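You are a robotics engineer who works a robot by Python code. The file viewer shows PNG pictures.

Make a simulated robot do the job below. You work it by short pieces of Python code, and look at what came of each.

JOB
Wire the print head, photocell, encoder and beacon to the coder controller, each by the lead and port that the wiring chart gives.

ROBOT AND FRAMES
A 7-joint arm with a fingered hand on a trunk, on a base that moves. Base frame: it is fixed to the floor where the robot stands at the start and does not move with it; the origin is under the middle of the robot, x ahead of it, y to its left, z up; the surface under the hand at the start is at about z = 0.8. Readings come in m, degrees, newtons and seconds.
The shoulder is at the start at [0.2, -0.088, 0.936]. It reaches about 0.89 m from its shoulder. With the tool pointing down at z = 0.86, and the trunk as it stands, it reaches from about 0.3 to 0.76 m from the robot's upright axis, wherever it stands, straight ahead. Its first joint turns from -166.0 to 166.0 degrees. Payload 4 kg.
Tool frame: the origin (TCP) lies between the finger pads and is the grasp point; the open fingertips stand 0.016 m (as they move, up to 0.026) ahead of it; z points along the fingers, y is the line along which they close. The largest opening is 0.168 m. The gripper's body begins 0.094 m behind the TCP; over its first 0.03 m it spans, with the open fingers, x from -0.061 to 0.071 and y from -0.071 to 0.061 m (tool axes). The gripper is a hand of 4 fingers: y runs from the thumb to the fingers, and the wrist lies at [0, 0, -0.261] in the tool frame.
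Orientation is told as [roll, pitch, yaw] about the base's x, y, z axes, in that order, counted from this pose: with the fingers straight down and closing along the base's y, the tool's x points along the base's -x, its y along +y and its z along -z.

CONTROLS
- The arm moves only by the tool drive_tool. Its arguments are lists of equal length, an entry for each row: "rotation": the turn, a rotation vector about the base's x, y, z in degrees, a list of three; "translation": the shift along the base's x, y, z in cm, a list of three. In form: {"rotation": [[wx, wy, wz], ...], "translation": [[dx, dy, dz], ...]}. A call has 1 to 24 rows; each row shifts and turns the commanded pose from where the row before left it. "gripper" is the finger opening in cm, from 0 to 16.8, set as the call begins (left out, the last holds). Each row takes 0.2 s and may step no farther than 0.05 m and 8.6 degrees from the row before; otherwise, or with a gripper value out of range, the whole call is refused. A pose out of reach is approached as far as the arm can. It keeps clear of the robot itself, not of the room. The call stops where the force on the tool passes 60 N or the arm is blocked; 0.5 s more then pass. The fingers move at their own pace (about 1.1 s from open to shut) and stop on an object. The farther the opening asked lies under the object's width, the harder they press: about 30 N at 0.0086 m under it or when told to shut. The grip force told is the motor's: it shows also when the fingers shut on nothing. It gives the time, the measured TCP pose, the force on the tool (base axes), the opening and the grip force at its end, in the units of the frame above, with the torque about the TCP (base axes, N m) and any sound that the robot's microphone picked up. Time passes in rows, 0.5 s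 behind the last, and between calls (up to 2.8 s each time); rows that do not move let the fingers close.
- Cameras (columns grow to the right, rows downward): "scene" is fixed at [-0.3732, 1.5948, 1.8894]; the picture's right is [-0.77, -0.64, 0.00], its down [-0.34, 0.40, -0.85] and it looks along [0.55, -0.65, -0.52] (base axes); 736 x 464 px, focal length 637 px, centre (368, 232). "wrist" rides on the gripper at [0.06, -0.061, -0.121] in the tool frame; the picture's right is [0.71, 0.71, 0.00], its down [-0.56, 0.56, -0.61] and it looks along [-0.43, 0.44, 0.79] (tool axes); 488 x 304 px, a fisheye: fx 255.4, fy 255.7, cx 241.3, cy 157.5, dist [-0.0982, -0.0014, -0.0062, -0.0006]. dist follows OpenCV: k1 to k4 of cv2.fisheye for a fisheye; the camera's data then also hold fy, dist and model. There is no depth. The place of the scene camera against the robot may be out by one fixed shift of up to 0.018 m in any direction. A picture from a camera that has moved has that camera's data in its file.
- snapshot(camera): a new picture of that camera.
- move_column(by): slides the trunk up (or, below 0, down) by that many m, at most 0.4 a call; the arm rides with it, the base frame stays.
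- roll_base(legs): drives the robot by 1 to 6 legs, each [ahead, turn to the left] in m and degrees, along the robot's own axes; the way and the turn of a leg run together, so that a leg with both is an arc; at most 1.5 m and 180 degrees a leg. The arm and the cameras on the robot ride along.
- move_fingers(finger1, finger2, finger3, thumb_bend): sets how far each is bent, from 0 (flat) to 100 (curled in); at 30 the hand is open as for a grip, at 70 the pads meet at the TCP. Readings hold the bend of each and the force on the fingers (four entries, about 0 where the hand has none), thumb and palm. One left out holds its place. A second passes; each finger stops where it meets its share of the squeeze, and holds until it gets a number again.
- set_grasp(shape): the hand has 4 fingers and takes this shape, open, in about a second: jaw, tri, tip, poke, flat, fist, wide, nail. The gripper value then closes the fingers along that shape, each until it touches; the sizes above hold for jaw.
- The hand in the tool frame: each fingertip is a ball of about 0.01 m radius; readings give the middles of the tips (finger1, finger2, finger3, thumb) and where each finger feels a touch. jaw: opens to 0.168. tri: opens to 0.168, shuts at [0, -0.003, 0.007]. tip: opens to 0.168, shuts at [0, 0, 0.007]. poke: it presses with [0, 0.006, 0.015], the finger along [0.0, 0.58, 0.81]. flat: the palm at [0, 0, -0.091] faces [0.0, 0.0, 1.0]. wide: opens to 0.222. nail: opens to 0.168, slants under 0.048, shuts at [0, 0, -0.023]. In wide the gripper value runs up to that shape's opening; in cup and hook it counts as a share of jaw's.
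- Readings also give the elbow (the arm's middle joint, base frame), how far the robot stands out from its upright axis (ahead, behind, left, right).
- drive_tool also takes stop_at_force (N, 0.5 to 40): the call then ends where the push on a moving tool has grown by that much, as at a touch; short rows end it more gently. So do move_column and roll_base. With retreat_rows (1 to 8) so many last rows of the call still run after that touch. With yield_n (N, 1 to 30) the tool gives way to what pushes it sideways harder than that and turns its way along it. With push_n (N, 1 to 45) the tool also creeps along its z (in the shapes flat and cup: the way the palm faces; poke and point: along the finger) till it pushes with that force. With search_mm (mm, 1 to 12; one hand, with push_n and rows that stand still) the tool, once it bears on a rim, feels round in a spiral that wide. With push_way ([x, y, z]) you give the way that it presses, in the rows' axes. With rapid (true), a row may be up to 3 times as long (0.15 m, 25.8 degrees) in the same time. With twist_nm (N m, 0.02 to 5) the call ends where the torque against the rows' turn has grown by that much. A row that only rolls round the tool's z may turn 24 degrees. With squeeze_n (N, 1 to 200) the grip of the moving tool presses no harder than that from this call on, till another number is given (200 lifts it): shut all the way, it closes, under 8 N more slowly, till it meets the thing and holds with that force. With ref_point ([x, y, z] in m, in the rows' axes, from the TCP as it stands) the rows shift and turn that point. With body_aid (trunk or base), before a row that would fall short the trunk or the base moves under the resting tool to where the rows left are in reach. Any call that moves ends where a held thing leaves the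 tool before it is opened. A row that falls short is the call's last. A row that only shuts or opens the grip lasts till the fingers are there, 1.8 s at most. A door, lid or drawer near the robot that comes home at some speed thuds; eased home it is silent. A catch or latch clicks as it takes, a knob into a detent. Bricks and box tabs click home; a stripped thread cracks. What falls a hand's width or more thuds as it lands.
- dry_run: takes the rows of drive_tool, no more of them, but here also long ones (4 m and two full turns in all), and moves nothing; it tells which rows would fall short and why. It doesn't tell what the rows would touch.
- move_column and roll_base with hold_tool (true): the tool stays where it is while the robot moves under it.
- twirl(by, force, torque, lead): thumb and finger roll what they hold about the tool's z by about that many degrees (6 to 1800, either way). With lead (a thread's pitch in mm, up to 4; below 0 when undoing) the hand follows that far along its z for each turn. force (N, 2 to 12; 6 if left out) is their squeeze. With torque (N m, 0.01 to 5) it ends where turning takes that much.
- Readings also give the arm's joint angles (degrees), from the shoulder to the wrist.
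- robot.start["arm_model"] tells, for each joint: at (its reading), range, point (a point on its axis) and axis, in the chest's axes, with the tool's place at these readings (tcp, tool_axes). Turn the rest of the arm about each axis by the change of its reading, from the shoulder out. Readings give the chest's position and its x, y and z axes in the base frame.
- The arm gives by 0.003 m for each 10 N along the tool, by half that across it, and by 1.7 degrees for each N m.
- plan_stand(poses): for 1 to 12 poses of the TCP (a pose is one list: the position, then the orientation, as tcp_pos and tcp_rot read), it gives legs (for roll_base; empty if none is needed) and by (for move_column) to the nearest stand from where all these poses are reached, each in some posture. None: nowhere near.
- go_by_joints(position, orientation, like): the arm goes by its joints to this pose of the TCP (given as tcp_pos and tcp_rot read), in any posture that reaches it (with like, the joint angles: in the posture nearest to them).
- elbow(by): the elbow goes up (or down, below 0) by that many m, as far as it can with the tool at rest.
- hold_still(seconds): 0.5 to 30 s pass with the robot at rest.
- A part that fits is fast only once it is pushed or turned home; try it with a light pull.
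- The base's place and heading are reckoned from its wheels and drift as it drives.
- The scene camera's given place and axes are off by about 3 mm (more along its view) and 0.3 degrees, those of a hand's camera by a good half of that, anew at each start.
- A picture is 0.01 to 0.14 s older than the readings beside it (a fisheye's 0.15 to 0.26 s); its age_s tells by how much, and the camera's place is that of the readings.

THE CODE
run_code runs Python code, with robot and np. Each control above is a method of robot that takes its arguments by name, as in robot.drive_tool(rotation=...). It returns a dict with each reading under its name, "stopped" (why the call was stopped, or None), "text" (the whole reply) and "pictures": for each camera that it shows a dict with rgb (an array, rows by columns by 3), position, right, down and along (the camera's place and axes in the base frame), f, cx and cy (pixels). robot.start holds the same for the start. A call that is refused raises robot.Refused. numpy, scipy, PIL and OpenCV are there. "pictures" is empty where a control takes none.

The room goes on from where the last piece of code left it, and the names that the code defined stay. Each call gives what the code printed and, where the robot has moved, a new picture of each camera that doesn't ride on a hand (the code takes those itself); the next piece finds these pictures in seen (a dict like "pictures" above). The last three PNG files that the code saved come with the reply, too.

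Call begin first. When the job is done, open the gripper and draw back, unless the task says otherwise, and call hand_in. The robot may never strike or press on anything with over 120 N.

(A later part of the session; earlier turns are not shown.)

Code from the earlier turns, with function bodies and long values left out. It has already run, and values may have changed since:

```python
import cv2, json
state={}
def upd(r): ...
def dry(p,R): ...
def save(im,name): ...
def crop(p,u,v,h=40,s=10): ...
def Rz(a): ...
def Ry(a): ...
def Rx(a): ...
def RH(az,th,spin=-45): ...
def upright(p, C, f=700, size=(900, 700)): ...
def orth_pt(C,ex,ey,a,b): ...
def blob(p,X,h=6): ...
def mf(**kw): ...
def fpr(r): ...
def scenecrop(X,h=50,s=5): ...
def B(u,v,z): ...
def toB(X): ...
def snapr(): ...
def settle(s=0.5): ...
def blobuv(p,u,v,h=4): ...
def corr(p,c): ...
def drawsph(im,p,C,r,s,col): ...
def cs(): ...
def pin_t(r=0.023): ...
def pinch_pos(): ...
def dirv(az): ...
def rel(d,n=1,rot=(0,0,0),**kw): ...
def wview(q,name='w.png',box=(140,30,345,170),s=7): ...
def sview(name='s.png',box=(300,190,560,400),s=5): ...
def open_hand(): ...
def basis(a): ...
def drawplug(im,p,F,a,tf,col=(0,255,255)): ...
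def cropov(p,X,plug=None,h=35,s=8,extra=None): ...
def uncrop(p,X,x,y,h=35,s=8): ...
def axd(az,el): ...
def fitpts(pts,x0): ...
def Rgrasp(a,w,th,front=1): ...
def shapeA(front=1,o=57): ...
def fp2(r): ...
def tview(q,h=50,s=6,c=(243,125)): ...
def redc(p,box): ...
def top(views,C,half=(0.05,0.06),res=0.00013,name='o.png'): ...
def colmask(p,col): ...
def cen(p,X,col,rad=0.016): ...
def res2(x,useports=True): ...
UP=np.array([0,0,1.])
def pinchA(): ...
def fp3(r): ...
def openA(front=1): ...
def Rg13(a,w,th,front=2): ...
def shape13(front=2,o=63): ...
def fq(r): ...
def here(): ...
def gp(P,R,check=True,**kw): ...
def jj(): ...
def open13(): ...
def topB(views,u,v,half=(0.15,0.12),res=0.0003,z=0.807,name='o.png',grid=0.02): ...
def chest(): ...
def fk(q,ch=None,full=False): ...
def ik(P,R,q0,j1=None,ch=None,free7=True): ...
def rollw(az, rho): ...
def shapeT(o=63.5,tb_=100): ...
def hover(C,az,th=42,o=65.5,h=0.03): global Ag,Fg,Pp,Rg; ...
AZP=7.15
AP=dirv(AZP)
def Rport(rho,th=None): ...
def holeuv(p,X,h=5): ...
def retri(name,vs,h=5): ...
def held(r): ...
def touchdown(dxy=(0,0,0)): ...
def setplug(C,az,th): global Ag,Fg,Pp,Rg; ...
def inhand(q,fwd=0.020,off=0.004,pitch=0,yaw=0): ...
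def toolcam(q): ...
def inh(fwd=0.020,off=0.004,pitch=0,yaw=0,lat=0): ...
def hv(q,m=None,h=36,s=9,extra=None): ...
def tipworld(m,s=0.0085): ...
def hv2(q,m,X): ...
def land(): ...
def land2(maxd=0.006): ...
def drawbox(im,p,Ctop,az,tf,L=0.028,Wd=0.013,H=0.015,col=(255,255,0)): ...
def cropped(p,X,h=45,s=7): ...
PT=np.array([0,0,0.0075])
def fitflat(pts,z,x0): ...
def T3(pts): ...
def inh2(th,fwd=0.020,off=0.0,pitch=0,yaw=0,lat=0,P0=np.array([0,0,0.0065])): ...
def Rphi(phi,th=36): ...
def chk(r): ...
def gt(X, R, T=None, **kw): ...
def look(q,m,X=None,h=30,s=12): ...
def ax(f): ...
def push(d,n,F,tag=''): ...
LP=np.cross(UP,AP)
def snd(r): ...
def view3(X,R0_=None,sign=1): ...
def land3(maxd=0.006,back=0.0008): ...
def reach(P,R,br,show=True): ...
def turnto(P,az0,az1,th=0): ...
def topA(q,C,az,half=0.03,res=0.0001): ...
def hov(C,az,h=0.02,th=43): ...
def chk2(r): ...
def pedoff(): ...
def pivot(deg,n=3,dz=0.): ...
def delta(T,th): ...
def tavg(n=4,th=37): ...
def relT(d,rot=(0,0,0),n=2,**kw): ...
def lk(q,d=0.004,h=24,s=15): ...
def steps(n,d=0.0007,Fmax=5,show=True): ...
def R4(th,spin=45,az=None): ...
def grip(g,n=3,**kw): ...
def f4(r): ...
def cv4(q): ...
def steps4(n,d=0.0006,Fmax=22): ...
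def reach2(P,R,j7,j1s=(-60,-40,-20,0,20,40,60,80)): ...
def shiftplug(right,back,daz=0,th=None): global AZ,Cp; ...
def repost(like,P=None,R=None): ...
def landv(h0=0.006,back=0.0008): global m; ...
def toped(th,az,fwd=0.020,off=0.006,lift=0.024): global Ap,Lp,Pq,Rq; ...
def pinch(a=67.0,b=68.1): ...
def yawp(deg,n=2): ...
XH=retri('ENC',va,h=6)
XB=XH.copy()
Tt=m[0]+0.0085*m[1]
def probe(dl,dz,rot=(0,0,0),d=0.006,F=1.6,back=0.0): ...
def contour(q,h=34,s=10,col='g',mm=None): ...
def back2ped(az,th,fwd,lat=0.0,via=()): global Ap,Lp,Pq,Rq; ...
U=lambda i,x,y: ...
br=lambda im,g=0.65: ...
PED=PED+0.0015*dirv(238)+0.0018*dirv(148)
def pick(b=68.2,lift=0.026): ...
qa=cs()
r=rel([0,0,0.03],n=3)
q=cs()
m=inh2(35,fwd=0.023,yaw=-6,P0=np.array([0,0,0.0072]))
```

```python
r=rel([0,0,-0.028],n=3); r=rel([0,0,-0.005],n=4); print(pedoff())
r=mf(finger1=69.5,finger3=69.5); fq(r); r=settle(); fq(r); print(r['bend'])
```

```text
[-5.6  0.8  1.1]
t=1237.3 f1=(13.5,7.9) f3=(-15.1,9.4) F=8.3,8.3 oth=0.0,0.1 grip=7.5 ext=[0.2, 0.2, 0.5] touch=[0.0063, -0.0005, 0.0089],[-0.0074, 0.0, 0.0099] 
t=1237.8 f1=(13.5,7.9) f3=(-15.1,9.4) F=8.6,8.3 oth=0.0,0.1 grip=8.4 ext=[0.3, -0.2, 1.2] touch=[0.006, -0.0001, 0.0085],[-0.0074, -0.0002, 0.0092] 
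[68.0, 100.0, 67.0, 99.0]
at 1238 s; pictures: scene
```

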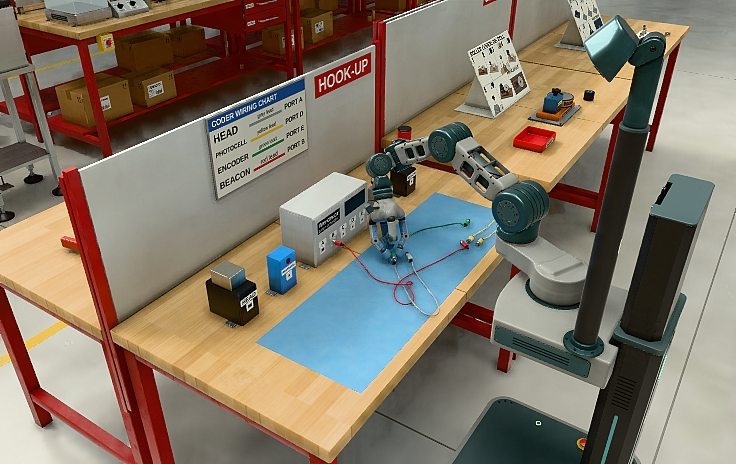

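```python
r=rel([0,0,0.004],n=2); chk2(r); r=rel([0,0,0.035],n=3); chk2(r)
for u,v,a in [(0.62,0.23,115),(0.64,0.17,80),(0.66,0.11,45),(0.69,0.05,AZP+4.5)]:
    r=gp(B(u,v,0.86),Rg13(dirv(a),UP,35,0),step=0.02,rstep=7); chk2(r); jj()
settle(); q=cs()
m=inh2(35,fwd=0.0225,yaw=-4.5,P0=np.array([-0.0003,0,0.0086]))
save(br(np.hstack([hv(q,m,h=40,s=9),hv(q,None,h=40,s=9)]),0.8),'c.png')
```

```text
t=1239.0 f1=(13.5,7.9) f3=(-15.1,9.4) F=8.3,8.4 oth=0.1,0.0 grip=8.4 ext=[-0.3, -0.4, -0.9] touch=[0.0065, 0.0, 0.0084],[-0.0077, 0.0006, 0.0091] 
t=1240.8 f1=(13.5,7.9) f3=(-15.1,9.4) F=8.1,8.2 oth=0.0,0.0 grip=8.2 ext=[-1.3, -0.3, -0.4] touch=[0.0064, -0.0008, 0.0095],[-0.0079, 0.0005, 0.0087] 
t=1242.3 f1=(13.5,7.9) f3=(-15.1,9.4) F=8.1,8.2 oth=0.0,0.0 grip=8.2 ext=[0.4, 0.4, -0.6] touch=[0.0064, 0.0, 0.0083],[-0.0078, 0.0005, 0.009] 
J [26.5, -1.2, 44.3, 90.1, -55.7, 59.8, 92.3] elbow [0.4422, 0.1675, 1.2313] pinchB [0.6223 0.229  0.8599]
t=1243.8 f1=(13.5,7.9) f3=(-15.1,9.4) F=8.1,8.2 oth=0.0,0.0 grip=8.4 ext=[-0.7, -0.6, -0.5] touch=[0.0061, -0.0004, 0.0087],[-0.0085, 0.0004, 0.0087] 
J [30.2, 5.4, 34.4, 107.1, -45.9, 41.2, 100.8] elbow [0.399, 0.1382, 1.2623] pinchB [0.6408 0.1706 0.8607]
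t=1245.4 f1=(13.5,7.9) f3=(-15.1,9.4) F=8.2,8.3 oth=0.0,0.0 grip=8.1 ext=[0.0, 1.1, -0.1] touch=[0.0063, 0.0006, 0.0087],[-0.0085, -0.0007, 0.009] 
J [28.7, 13.6, 26.2, 121.0, -37.6, 21.3, 117.3] elbow [0.3628, 0.1422, 1.2881] pinchB [0.6595 0.1091 0.8602]
t=1246.8 f1=(13.5,7.9) f3=(-15.1,9.4) F=8.2,8.2 oth=0.0,0.0 grip=8.2 ext=[-0.3, -0.6, -0.2] touch=[0.0065, 0.0002, 0.0088],[-0.0084, -0.001, 0.0093] 
J [20.6, 20.1, 23.2, 123.9, -24.4, 6.6, 142.5] elbow [0.3603, 0.1737, 1.2958] pinchB [0.6892 0.0499 0.8595]
at 1247 s; pictures: scene, c.png
```

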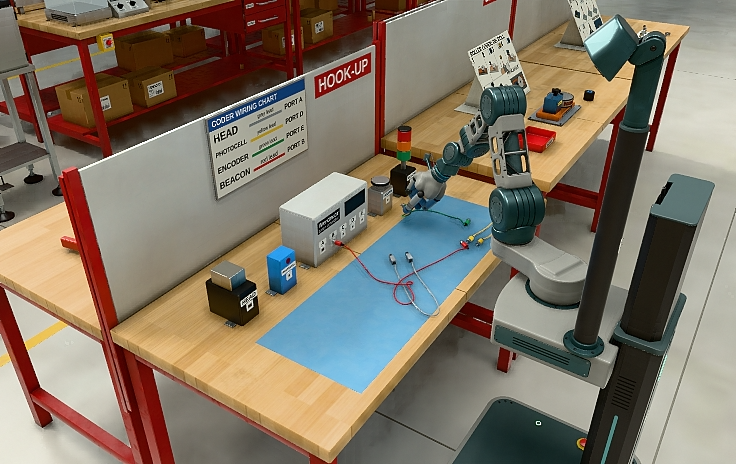

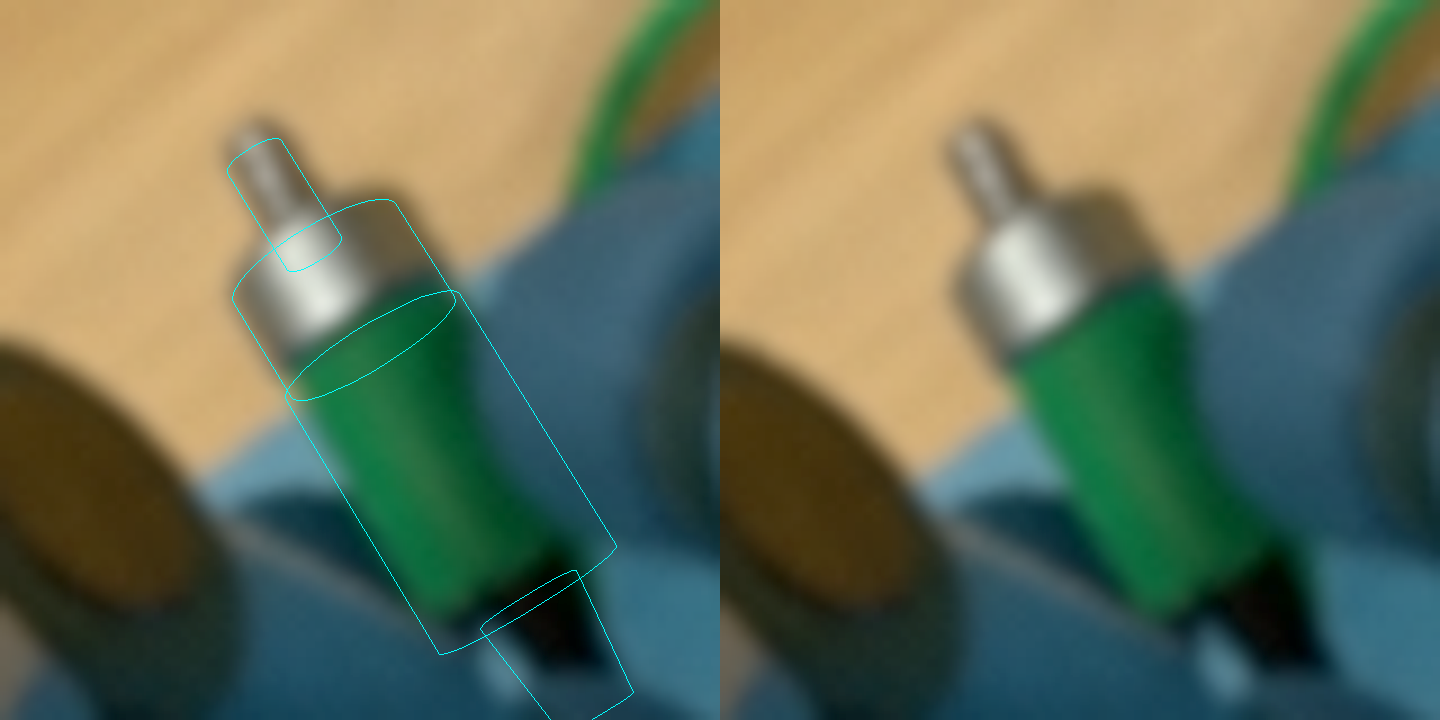

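```python
m=inh2(35,fwd=0.0237,yaw=-5,P0=np.array([-0.0001,0,0.0086])); Tt=m[0]+0.009*m[1]
XH=B(0.783,0.0319,0.8495); XB=XH.copy()
Ri=Rg13(dirv(AZP+5),UP,35,0); print(ax(Ri@m[1]))
chk2(gt(XH-0.025*AP,Ri,step=0.01)); settle(); qa=cs()
chk2(gt(XH-0.008*AP,Ri,step=0.005)); settle(); qb=cs(); jj()
print(ax((state['p']+state['R']@Tt-XH)*1000))
def lk2(q,h=26,s=14):
    d=(XH-(q['tp']+q['tR']@Tt))@AP
    c=toolcam(q); Xt=q['tR'].T@(XH-q['tp'])
    return cropov(c,Tt+0.004*m[1],m,h=h,s=s,extra=[Tt+d*m[1],Xt])
save(np.hstack([lk2(qa),lk2(qb)]),'c.png')
```

```text
[1. 0. 0.]
t=1248.8 f1=(13.5,7.9) f3=(-15.1,9.4) F=8.2,8.3 oth=0.0,0.0 grip=8.2 ext=[-0.4, 0.7, 0.4] touch=[0.0061, -0.0011, 0.0092],[-0.0074, -0.0007, 0.0088] 
t=1250.4 f1=(13.5,7.9) f3=(-15.1,9.4) F=8.2,8.3 oth=0.1,0.1 grip=8.6 ext=[-0.8, 0.2, 0.7] touch=[0.0059, -0.0002, 0.0089],[-0.0085, -0.0005, 0.0094] 
J [19.9, 18.0, 32.5, 109.8, -23.8, 9.9, 146.5] elbow [0.3943, 0.1632, 1.2694] pinchB [0.741  0.0317 0.8504]
[-8.64  0.29 -0.02]
at 1251 s; pictures: scene, c.png
```

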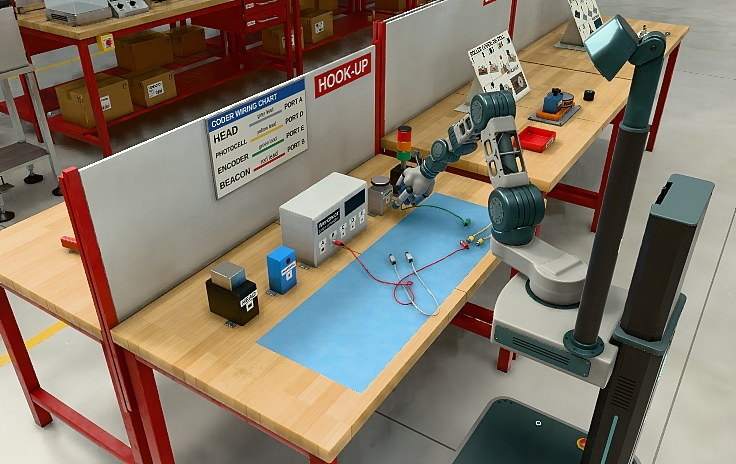

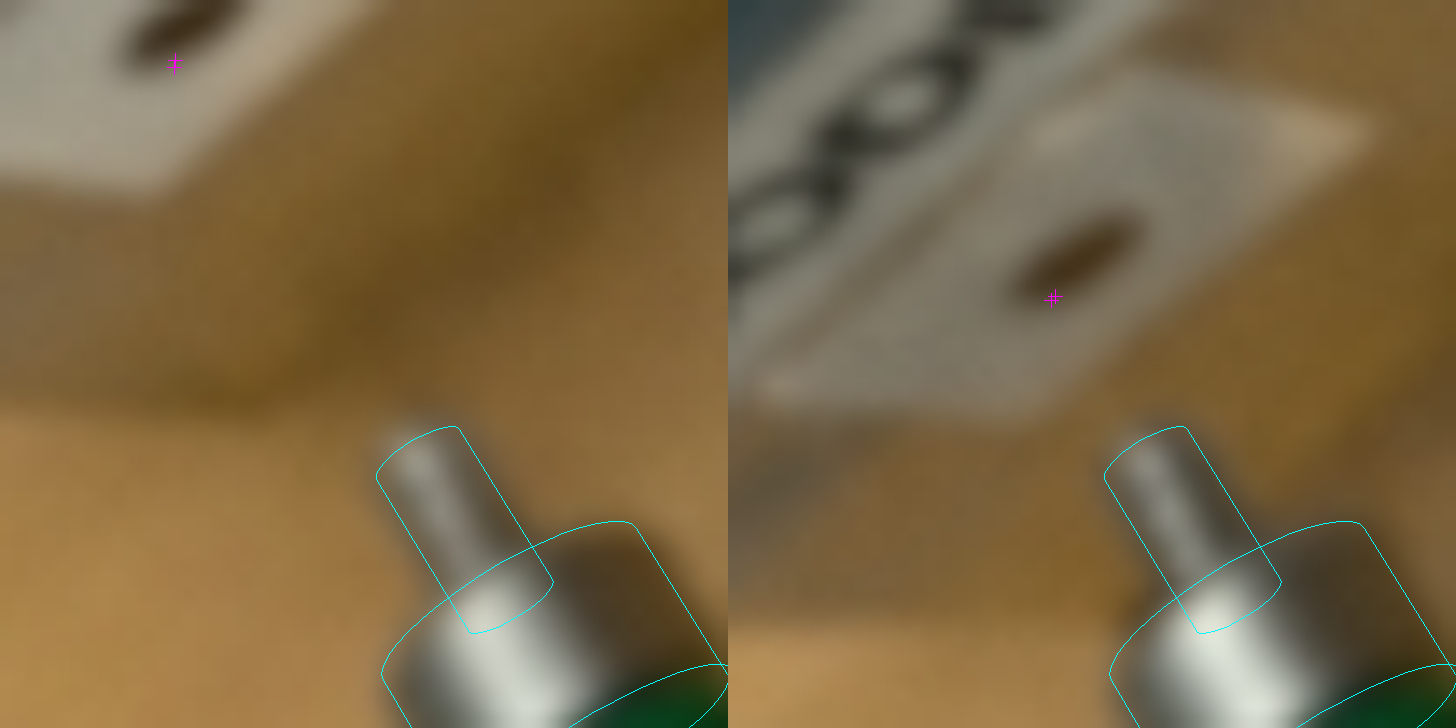

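```python
XH=XH-0.0019*LP+0.0005*AP; XB=XH.copy()
chk2(gt(XH-0.003*AP,Ri,step=0.003)); settle(); qa=cs(); print(ax((state['p']+state['R']@Tt-XH)*1000))
r=steps(10,d=0.0006,Fmax=2.5); settle(); qb=cs()
save(np.hstack([lk2(qa),lk2(qb)]),'c.png')
```

```text
t=1251.8 f1=(13.5,7.9) f3=(-15.1,9.4) F=8.1,8.3 oth=0.1,0.1 grip=8.2 ext=[-0.8, 1.1, 0.1] touch=[0.0056, 0.0002, 0.0089],[-0.0079, 0.0003, 0.0089] 
[-2.49  0.11  0.76]
0 [-2.49  0.11  0.86] [-0.84 -0.3  -0.3 ] 8.2 8.3 [0.007, -0.0001, 0.0089] [-0.0087, 0.0, 0.009] []
1 [-1.3  -0.75  0.5 ] [ 0.3  -0.04 -0.9 ] 8.1 8.5 [0.006, -0.0001, 0.009] [-0.0079, -0.0003, 0.0088] []
2 [-1.29 -0.65  0.7 ] [-0.61 -0.83  0.1 ] 8.2 8.3 [0.0061, -0.0003, 0.0085] [-0.0073, -0.0006, 0.0087] []
3 [-1.13 -0.17 -0.5 ] [-0.38  0.15  0.4 ] 8.2 8.2 [0.0059, -0.0001, 0.0087] [-0.0076, 0.0, 0.0087] []
4 [ 0.83 -0.61  2.4 ] [-0.78  1.01  0.  ] 7.9 8.4 [0.006, 0.0007, 0.0082] [-0.0079, 0.0, 0.0093] []
5 [ 0.86 -0.42  2.3 ] [0.14 0.29 0.5 ] 7.8 8.4 [0.006, 0.0004, 0.0089] [-0.0079, 0.0004, 0.0092] []
6 [1.55 0.3  0.7 ] [-0.72 -0.11 -0.4 ] 7.9 8.6 [0.006, 0.0, 0.0081] [-0.008, -0.0002, 0.009] []
7 [1.55 0.3  0.9 ] [-1.57  1.1   0.9 ] 7.9 8.6 [0.0067, -0.0003, 0.0091] [-0.0081, 0.0002, 0.0088] []
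8 [ 2.72 -0.85  0.6 ] [-3.4   1.03 -0.8 ] 7.9 8.6 [0.0065, 0.0004, 0.0085] [-0.0076, 0.0005, 0.0084] []
at 1257 s; pictures: scene, c.png
```

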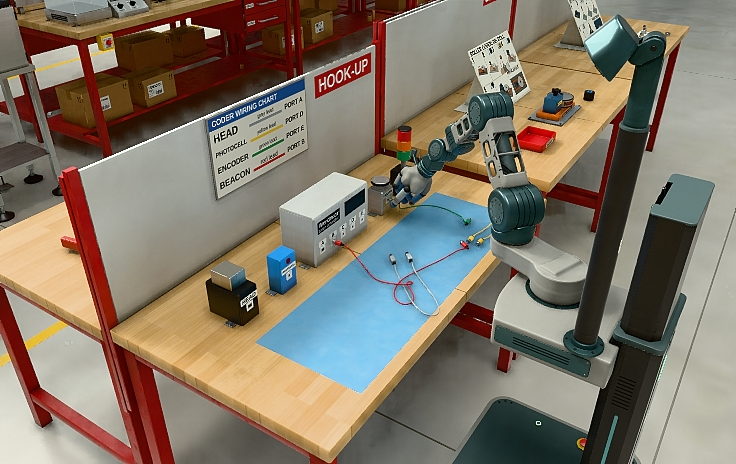

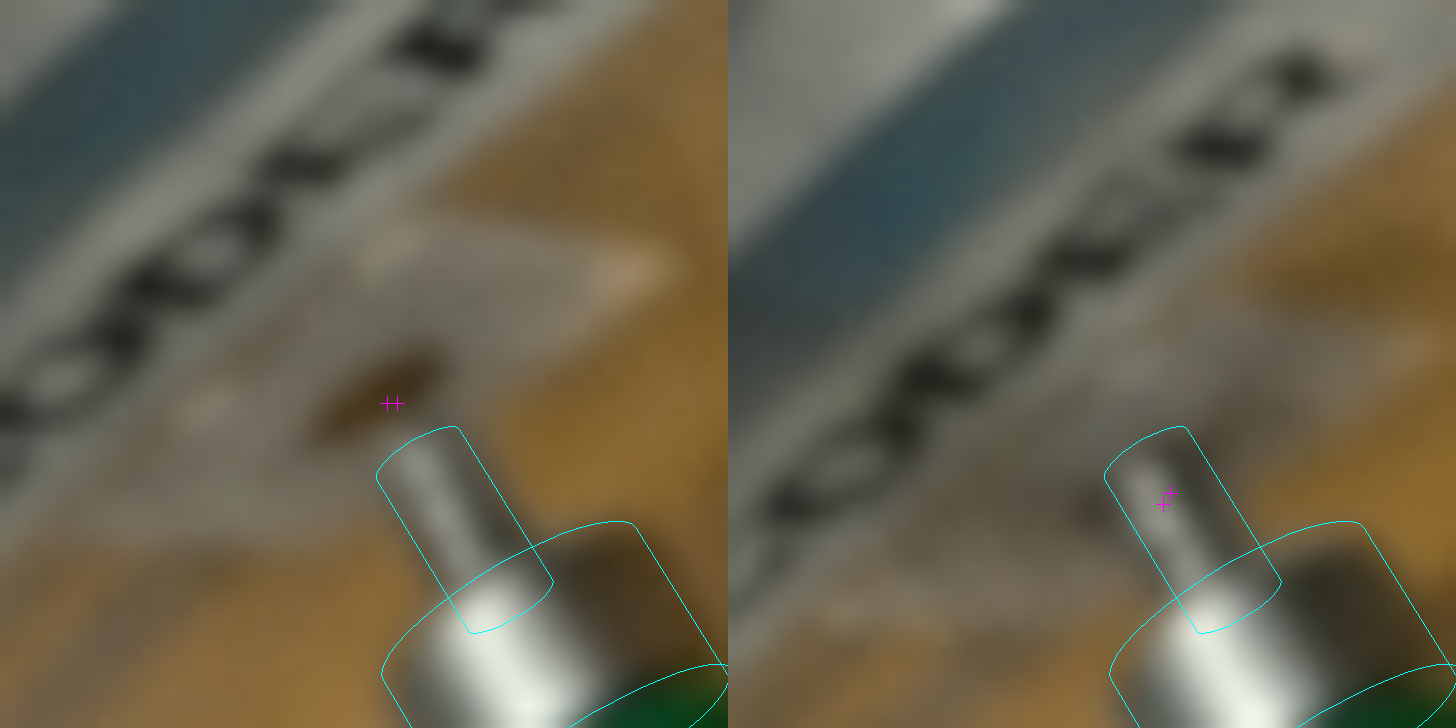

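```python
r=steps(6,d=0.0005,Fmax=5.5); r=settle(); print(ax(r['mean force'])); qb=cs()
save(br(np.hstack([lk2(qb),cropov(toolcam(qb),Tt-0.008*m[1],None,h=40,s=9)[:728,:728] if False else cv2.resize(cropov(toolcam(qb),Tt-0.008*m[1],None,h=40,s=9),(728,728))]),0.7),'c.png')
```

```text
0 [ 2.77 -0.45  0.6 ] [-2.58  0.32  0.2 ] 8.2 8.7 [0.0059, 0.0003, 0.008] [-0.0083, -0.0001, 0.0093] []
1 [ 3.24 -0.72  0.6 ] [-3.92  0.89 -0.6 ] 8.1 8.7 [0.0059, 0.0003, 0.0081] [-0.0081, -0.0001, 0.0093] []
2 [ 3.24 -0.72  0.7 ] [-3.93  0.8   0.  ] 8.1 8.8 [0.0062, 0.0005, 0.0086] [-0.0085, -0.0003, 0.0091] []
3 [3.8  0.45 0.9 ] [-2.62  0.03 -0.5 ] 2.3 2.3 [0.0058, 0.0, 0.0084] [-0.0084, -0.0006, 0.008] []
4 [4.06 0.93 0.8 ] [-3.5  -1.38 -0.9 ] 4.2 4.0 [0.0067, -0.0001, 0.0071] [-0.0077, 0.0005, 0.0082] []
5 [4.06 0.93 0.8 ] [-3.3  -0.59  0.3 ] 8.1 7.7 [0.0072, 0.0002, 0.0072] [-0.0073, 0.0006, 0.0086] []
[-3.49 -0.34 -0.06]
at 1260 s; pictures: scene, c.png
```

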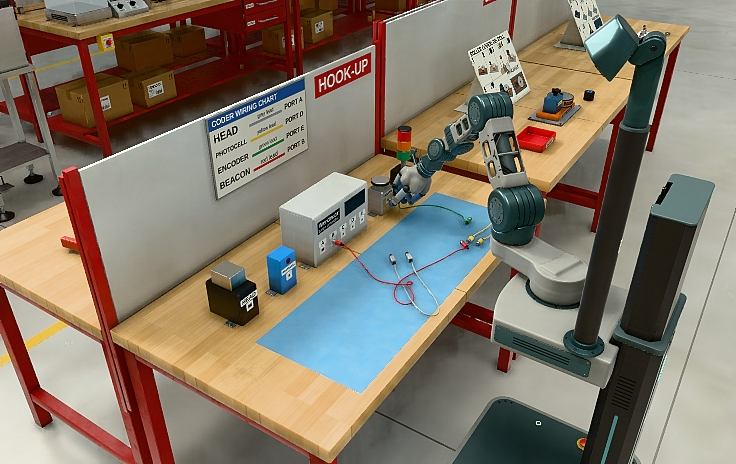

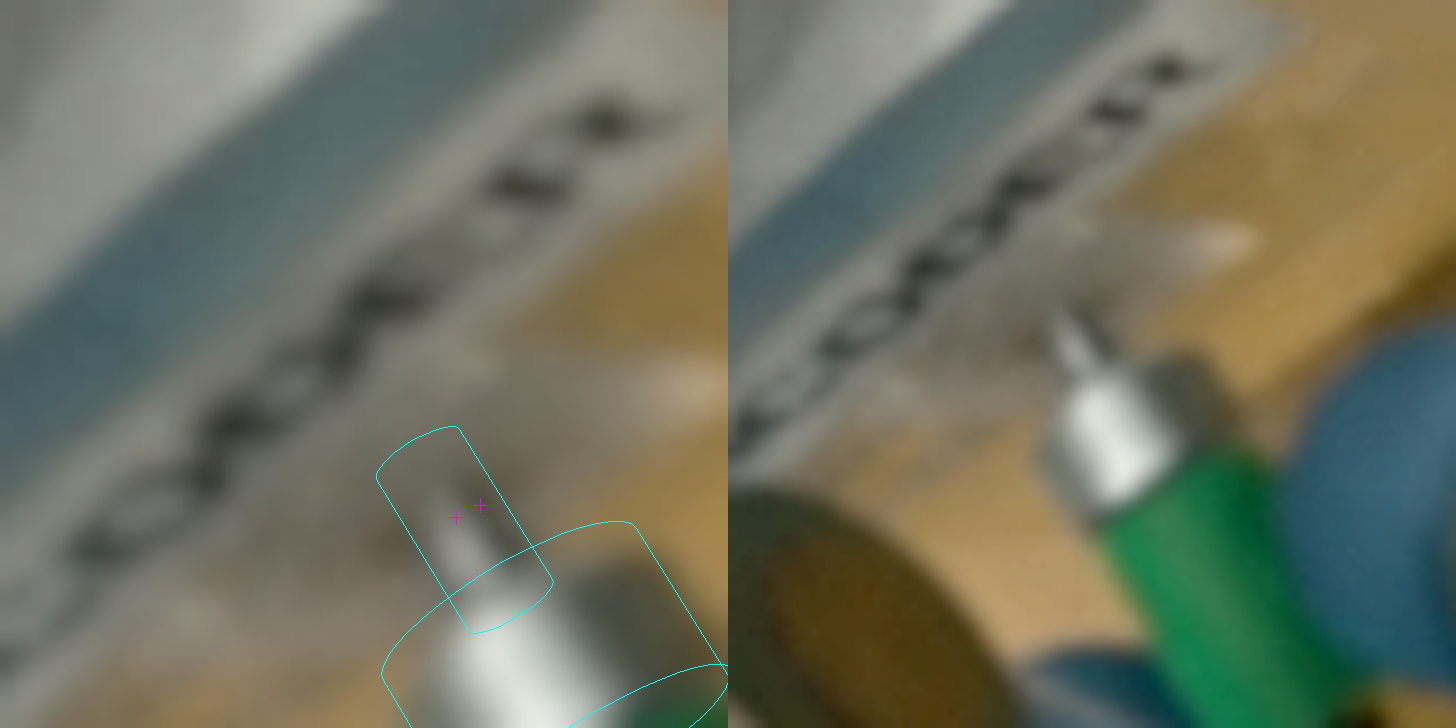

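```python
r=steps(6,d=0.0005,Fmax=5.5); r=settle(); print(ax(r['mean force'])); fq(r); qb=cs()
def lk3(q): save(br(np.hstack([lk2(q),cv2.resize(cropov(toolcam(q),Tt-0.008*m[1],None,h=40,s=9),(728,728))]),0.7),'c.png')
lk3(qb)
```

```text
0 [4.31 0.59 0.73] [-5.33 -0.74  0.6 ] 8.2 8.3 [0.0069, -0.0005, 0.0077] [-0.007, 0.0006, 0.0077] []
1 [4.21 0.61 0.73] [-5.37 -0.23 -0.2 ] 8.3 8.1 [0.0074, -0.0003, 0.0081] [-0.0077, 0.0003, 0.0084] []
2 [ 5.09 -0.41  0.13] [-5.41  0.28  0.1 ] 8.5 8.2 [0.0073, -0.0002, 0.008] [-0.007, -0.0002, 0.0077] []
3 [ 5.2  -0.39  0.13] [-6.24 -0.73  0.5 ] 8.6 8.2 [0.0072, -0.0003, 0.0076] [-0.0072, -0.0007, 0.0085] []
[-5.66 -0.28 -0.13]
t=1262.3 f1=(13.2,8.6) f3=(-13.5,9.1) F=8.5,8.3 oth=0.1,0.1 grip=8.9 ext=[-6.3, -0.6, -0.3] touch=[0.0073, 0.0, 0.0086],[-0.0069, 0.0002, 0.008]
at 1262 s; pictures: scene, c.png
```

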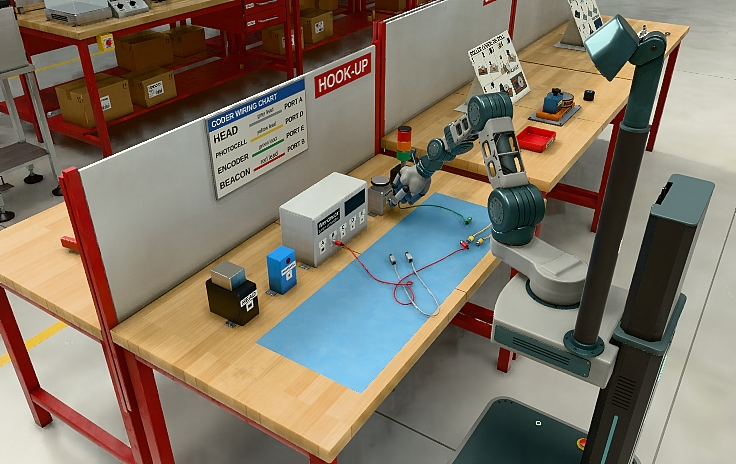

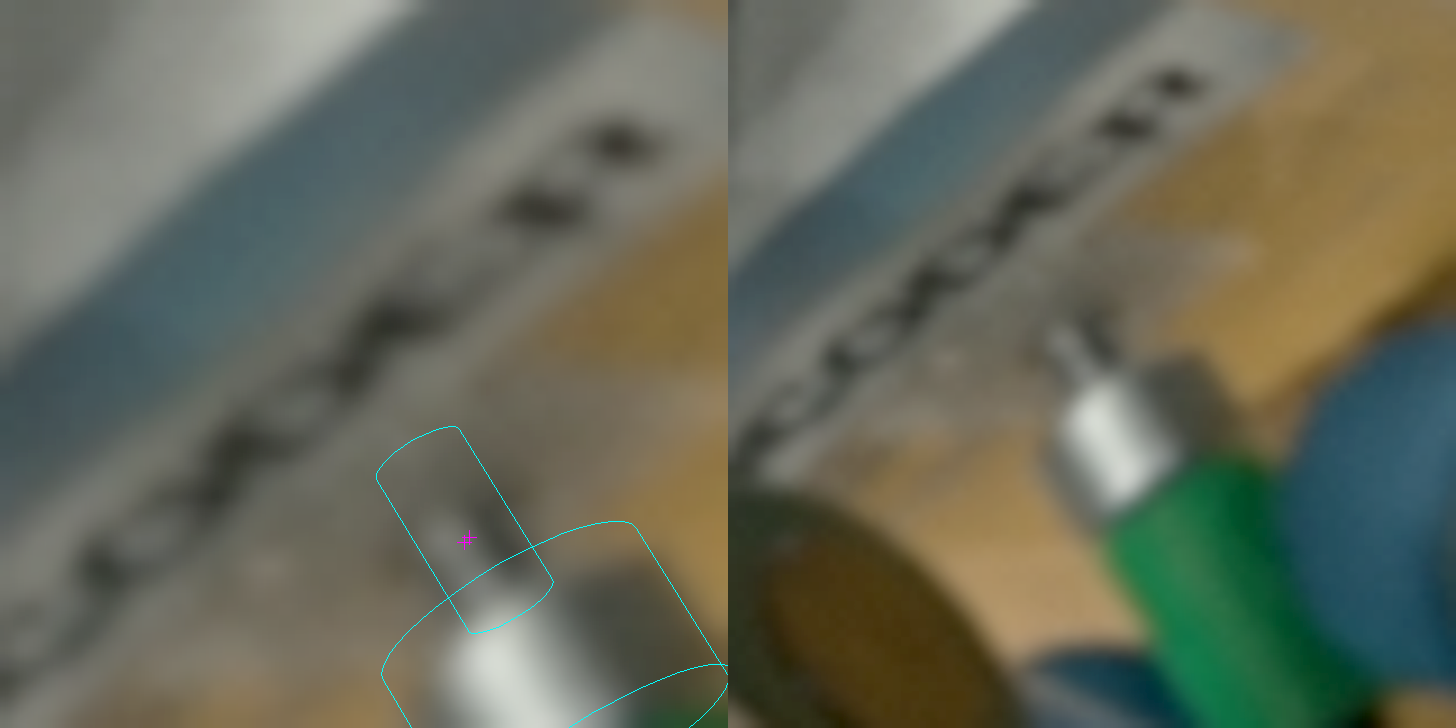

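```python
r=steps(3,d=0.0005,Fmax=6.9); r=settle(); print(ax(r['mean force'])); fq(r); qb=cs(); lk3(qb)
```

```text
0 [ 5.2  -0.39  0.13] [-4.81 -0.61  0.6 ] 8.4 8.1 [0.0072, -0.0008, 0.0087] [-0.0069, -0.0006, 0.0083] []
1 [ 5.39 -0.51  0.13] [-6.14 -0.74  0.  ] 8.7 8.2 [0.0074, 0.0, 0.0076] [-0.0069, -0.001, 0.0075] []
2 [ 5.49 -0.4  -0.1 ] [-7.29 -0.29 -0.2 ] 8.7 8.3 [0.0078, 0.0003, 0.008] [-0.007, 0.0004, 0.0078] []
[-6.77 -0.57  0.27]
t=1263.7 f1=(13.2,8.6) f3=(-13.5,9.1) F=8.6,8.4 oth=0.1,0.0 grip=8.5 ext=[-6.9, -1.0, -0.3] touch=[0.0069, -0.0002, 0.0075],[-0.0072, 0.0006, 0.0084]
at 1264 s; pictures: scene, c.png
```

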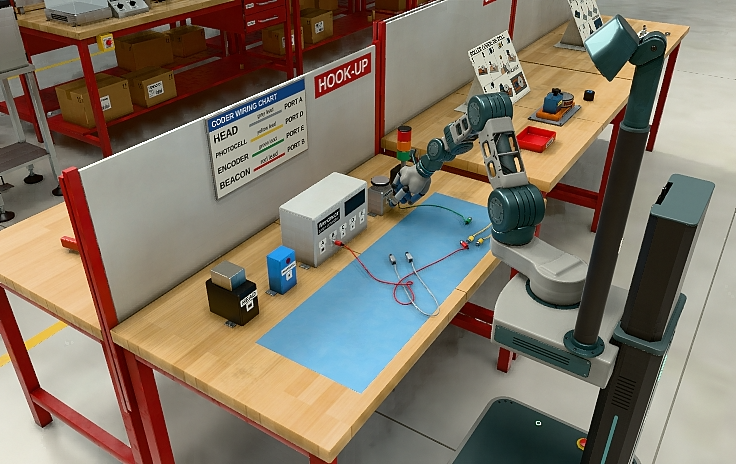

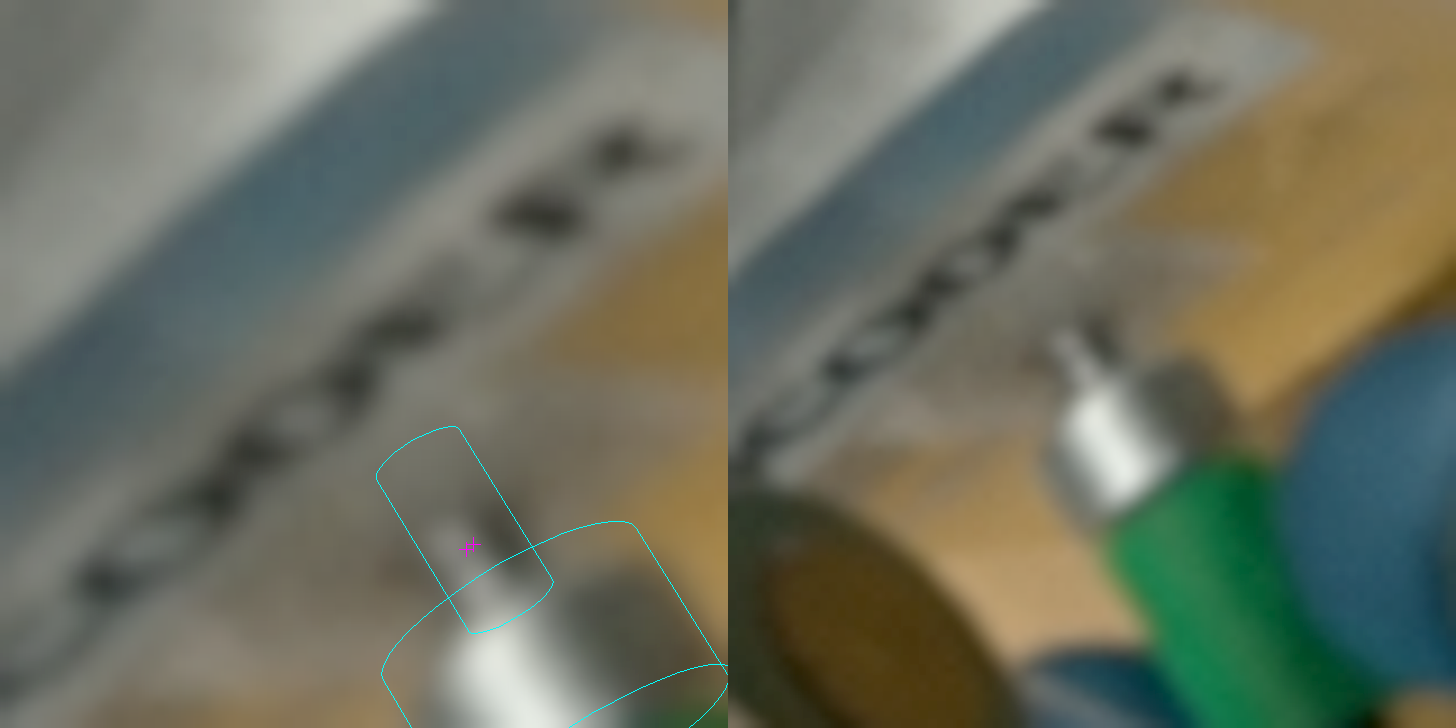

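```python
r=rel(-0.0008*AP,n=1); print(ax(r['force']))
r=mf(finger1=62,finger3=62); fq(r); qa=cs()
r=rel([0,0,0.012]-0.003*AP,n=2); r=rel([0,0,0.04]-0.02*AP,n=3); settle(); qb=cs(); jj()
save(br(np.hstack([cropov(qa,XH-0.015*AP,None,h=40,s=9),cropov(qb,XH-0.015*AP,None,h=40,s=9)]),0.7),'c.png'); p=sview('s.png',box=(350,160,490,260),s=8)
```

```text
[-6.76 -1.67 -0.2 ]
t=1264.9 f1=(25.7,7.2) f3=(-25.7,7.2) F=0.0,0.0 oth=0.0,0.1 grip=0.2 ext=[0.8, 0.3, -0.2] touch=None,None 
J [23.1, 14.2, 23.6, 110.9, -24.0, 16.5, 150.0] elbow [0.3652, 0.1702, 1.2921] pinchB [0.7344 0.0311 0.9025]
at 1267 s; pictures: scene, c.png, s.png
```

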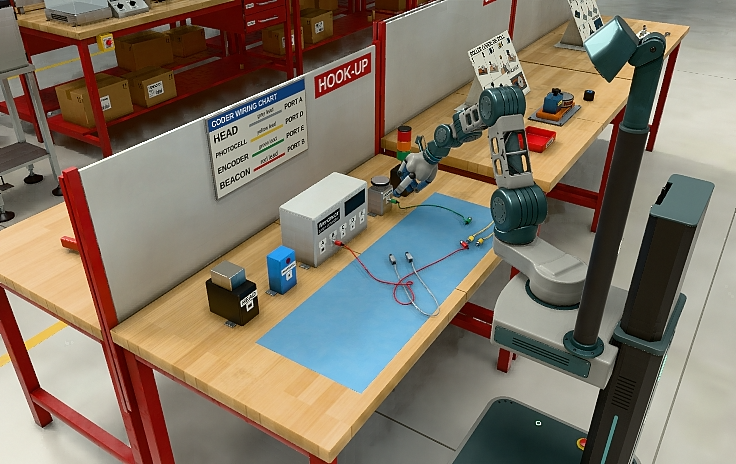

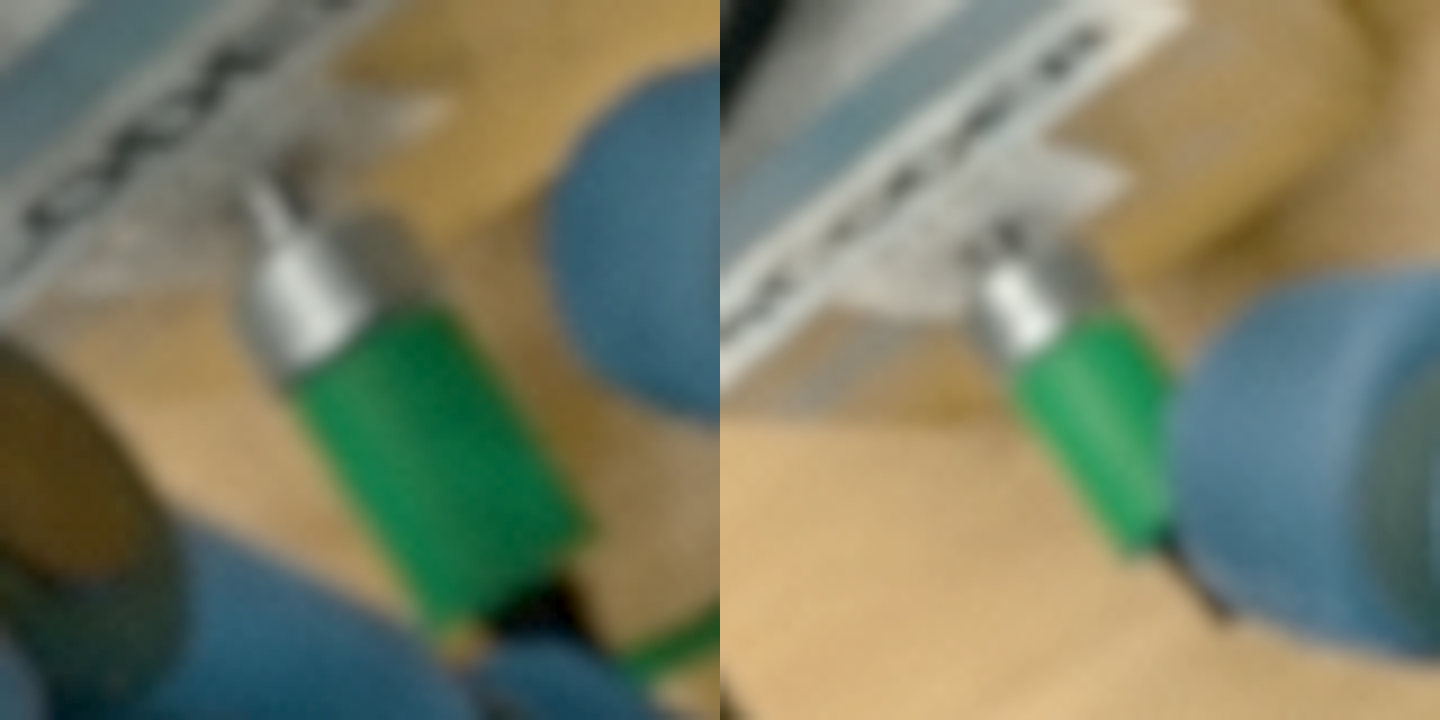

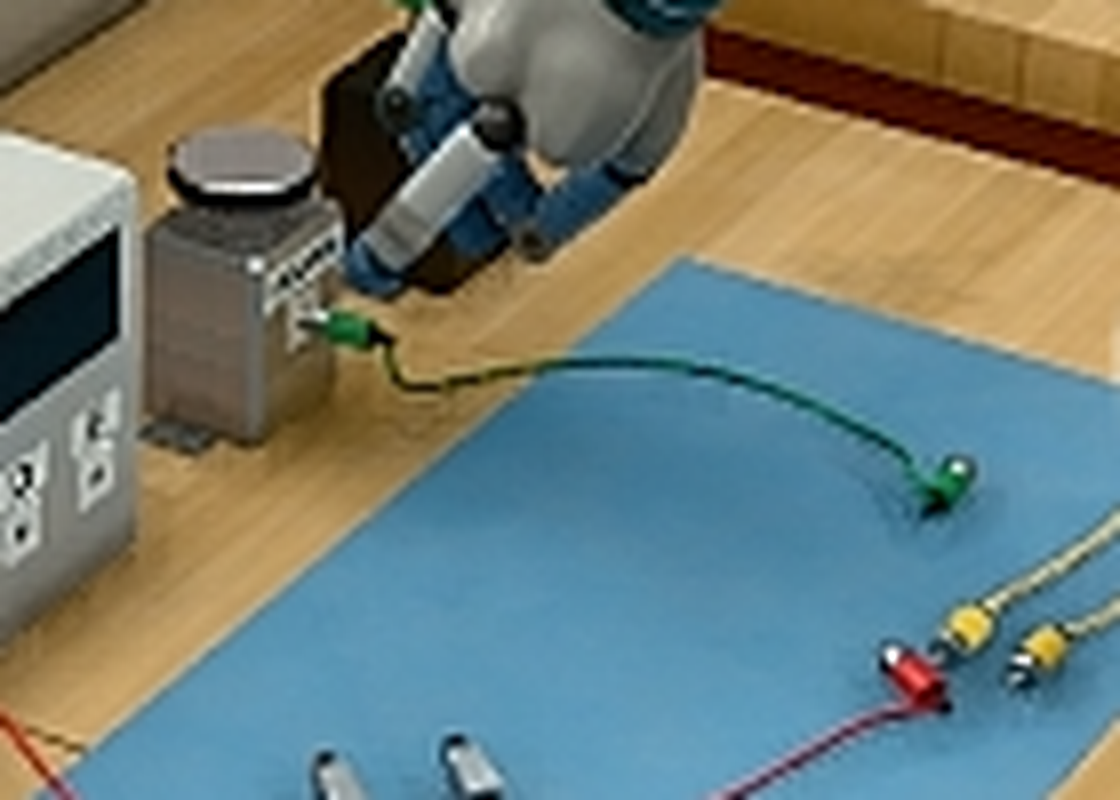

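```python
gp(B(0.66,0.03,0.97),state['R'],step=0.03)
open13(); r=grip(3.6); f4(r)
XH=XH+0.0003*AP-0.0002*LP
Pj=XH-0.0325*AP
for sp in (45,-45):
    print(sp,dry(Pj-R4(75,sp)@PT,R4(75,sp))[:300])
gp(Pj-0.05*AP+[0,0,0.10],R4(75,-45),rstep=7); jj()
gp(Pj+[0,0,0.055],R4(75,-45),step=0.015); r=settle(); f4(r); jj(); q=cs()
save(cv2.resize(q['rgb'],None,fx=2.5,fy=2.5,interpolation=cv2.INTER_CUBIC),'w.png'); p=sview('s.png',box=(350,160,490,260),s=8)
```

```text
t 1277.5 w 0.0361 g 0.1 F [0.1, 0.0, 0.1, 0.1, 0.0, 0.1] ext [-0.06 -0.06  0.06] tips [[27, 0, 6], [0, 27, 6], [-27, 0, 5], [0, -28, 7]] touch [] 
45 every row is in reach
fingertips at the last pose, as now bent (base frame): [[0.739, 0.096, 0.832], [0.734, 0.134, 0.832], [0.744, 0.135, 0.869], [0.749, 0.097, 0.869]]
-45 every row is in reach
fingertips at the last pose, as now bent (base frame): [[0.749, 0.097, 0.869], [0.739, 0.096, 0.832], [0.734, 0.134, 0.832], [0.744, 0.135, 0.869]]
J [46.3, 2.3, 36.3, 140.5, -67.8, -38.2, 61.3] elbow [0.3524, 0.0614, 1.2595] pinchB [0.7003 0.0296 0.9482]
t 1281.7 w 0.0361 g 0.0 F [0.0, 0.1, 0.0, 0.0, 0.1, 0.0] ext [-0.03  0.38  0.23] tips [[27, 0, 6], [0, 27, 6], [-27, 0, 5], [0, -27, 7]] touch [] 
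J [40.3, 3.5, 48.2, 126.9, -64.8, -41.6, 65.8] elbow [0.4033, 0.0629, 1.2128] pinchB [0.7524 0.0295 0.9061]
at 1282 s; pictures: scene, w.png, s.png
```

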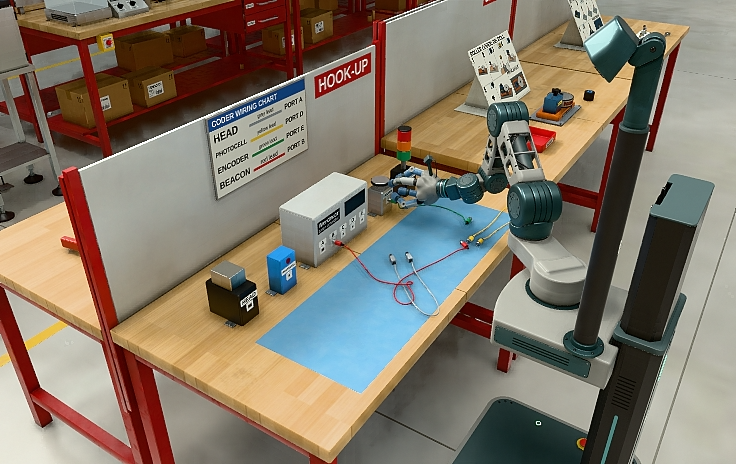

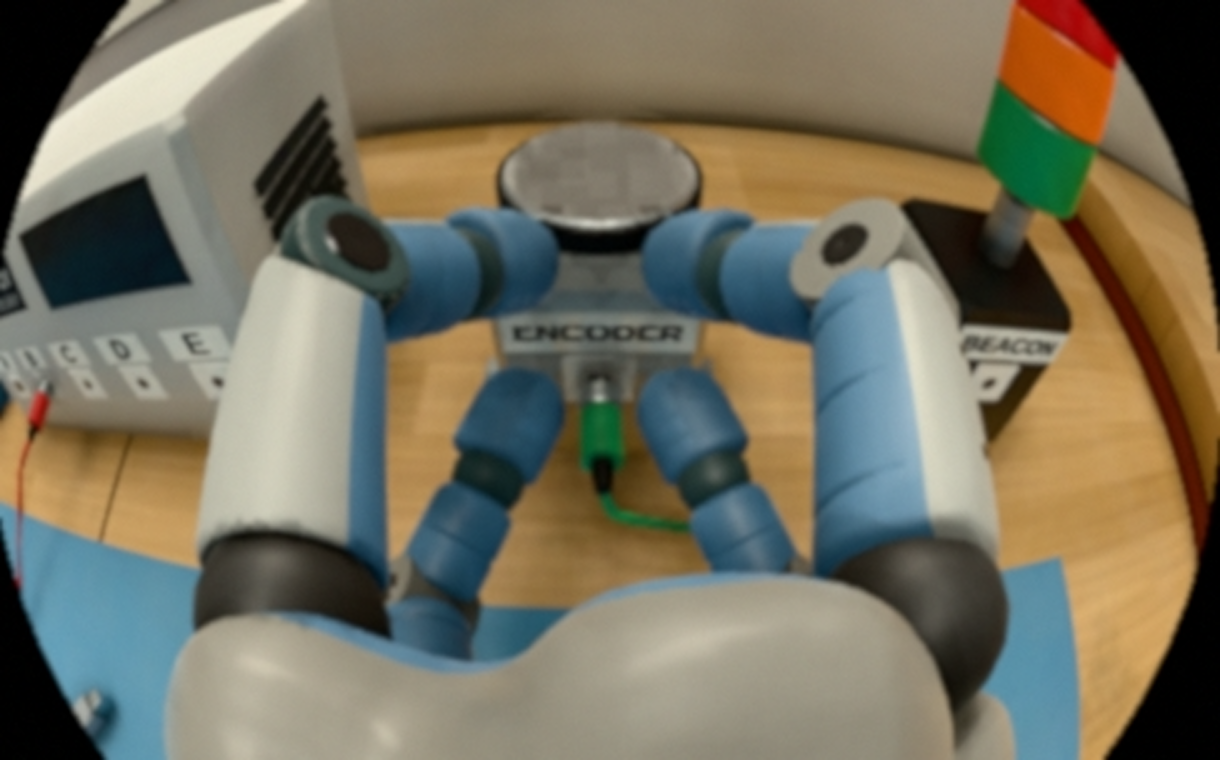

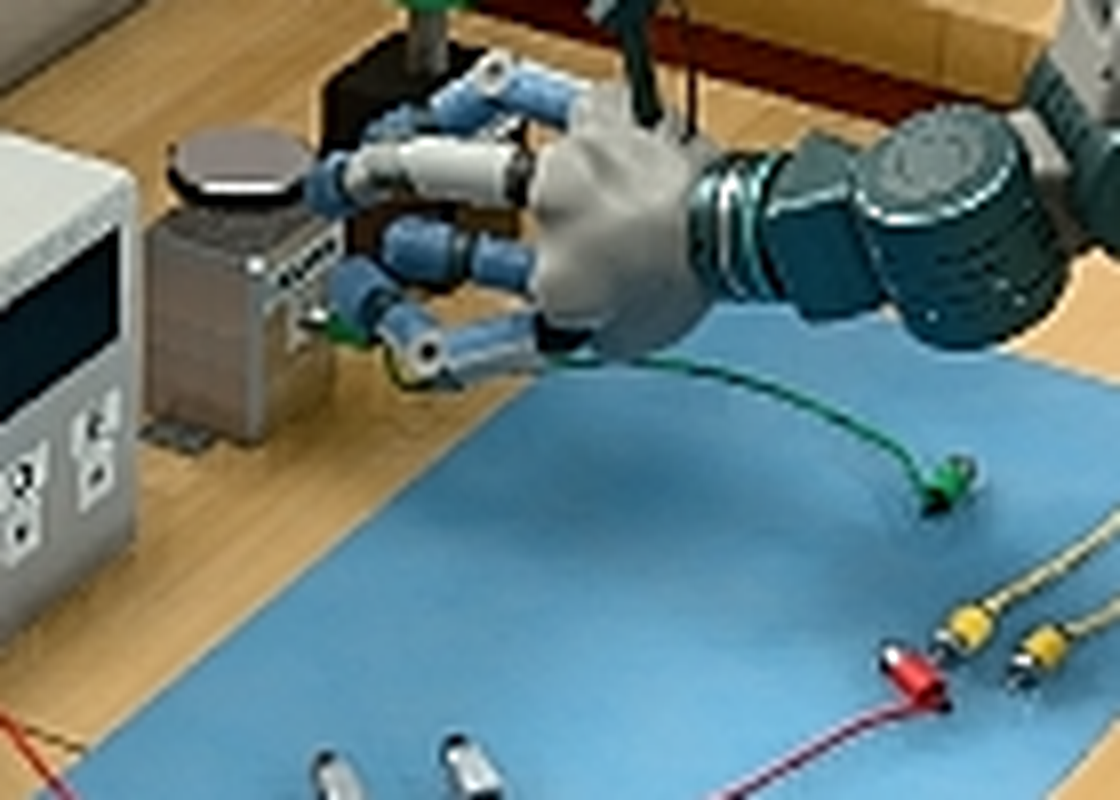

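```python
Rj=R4(75,-45)
def cv5(q,h=60,s=6): return br(cropov(toolcam(q),np.array([0,0,0.0]),None,h=h,s=s,extra=[np.array([0,0,0.007])]),0.8)
gp(Pj+[0,0,0.028],Rj,step=0.008); settle(); qa=cs()
r=rel([0,0,-0.016],n=8,stop_at_force=2); f4(r); settle(); qb=cs(); print(ax((here()-Pj)*1000))
save(np.hstack([cv5(qa),cv5(qb)]),'c.png')
```

```text
t 1285.5 w 0.0361 g 0.1 F [0.0, 0.0, 0.0, 0.0, 0.1, 0.0] ext [ 0.89 -0.11  0.  ] tips [[27, 0, 6], [0, 27, 6], [-27, 0, 5], [0, -27, 7]] touch [] 
[ 0.78  1.07 11.89]
at 1286 s; pictures: scene, c.png
```

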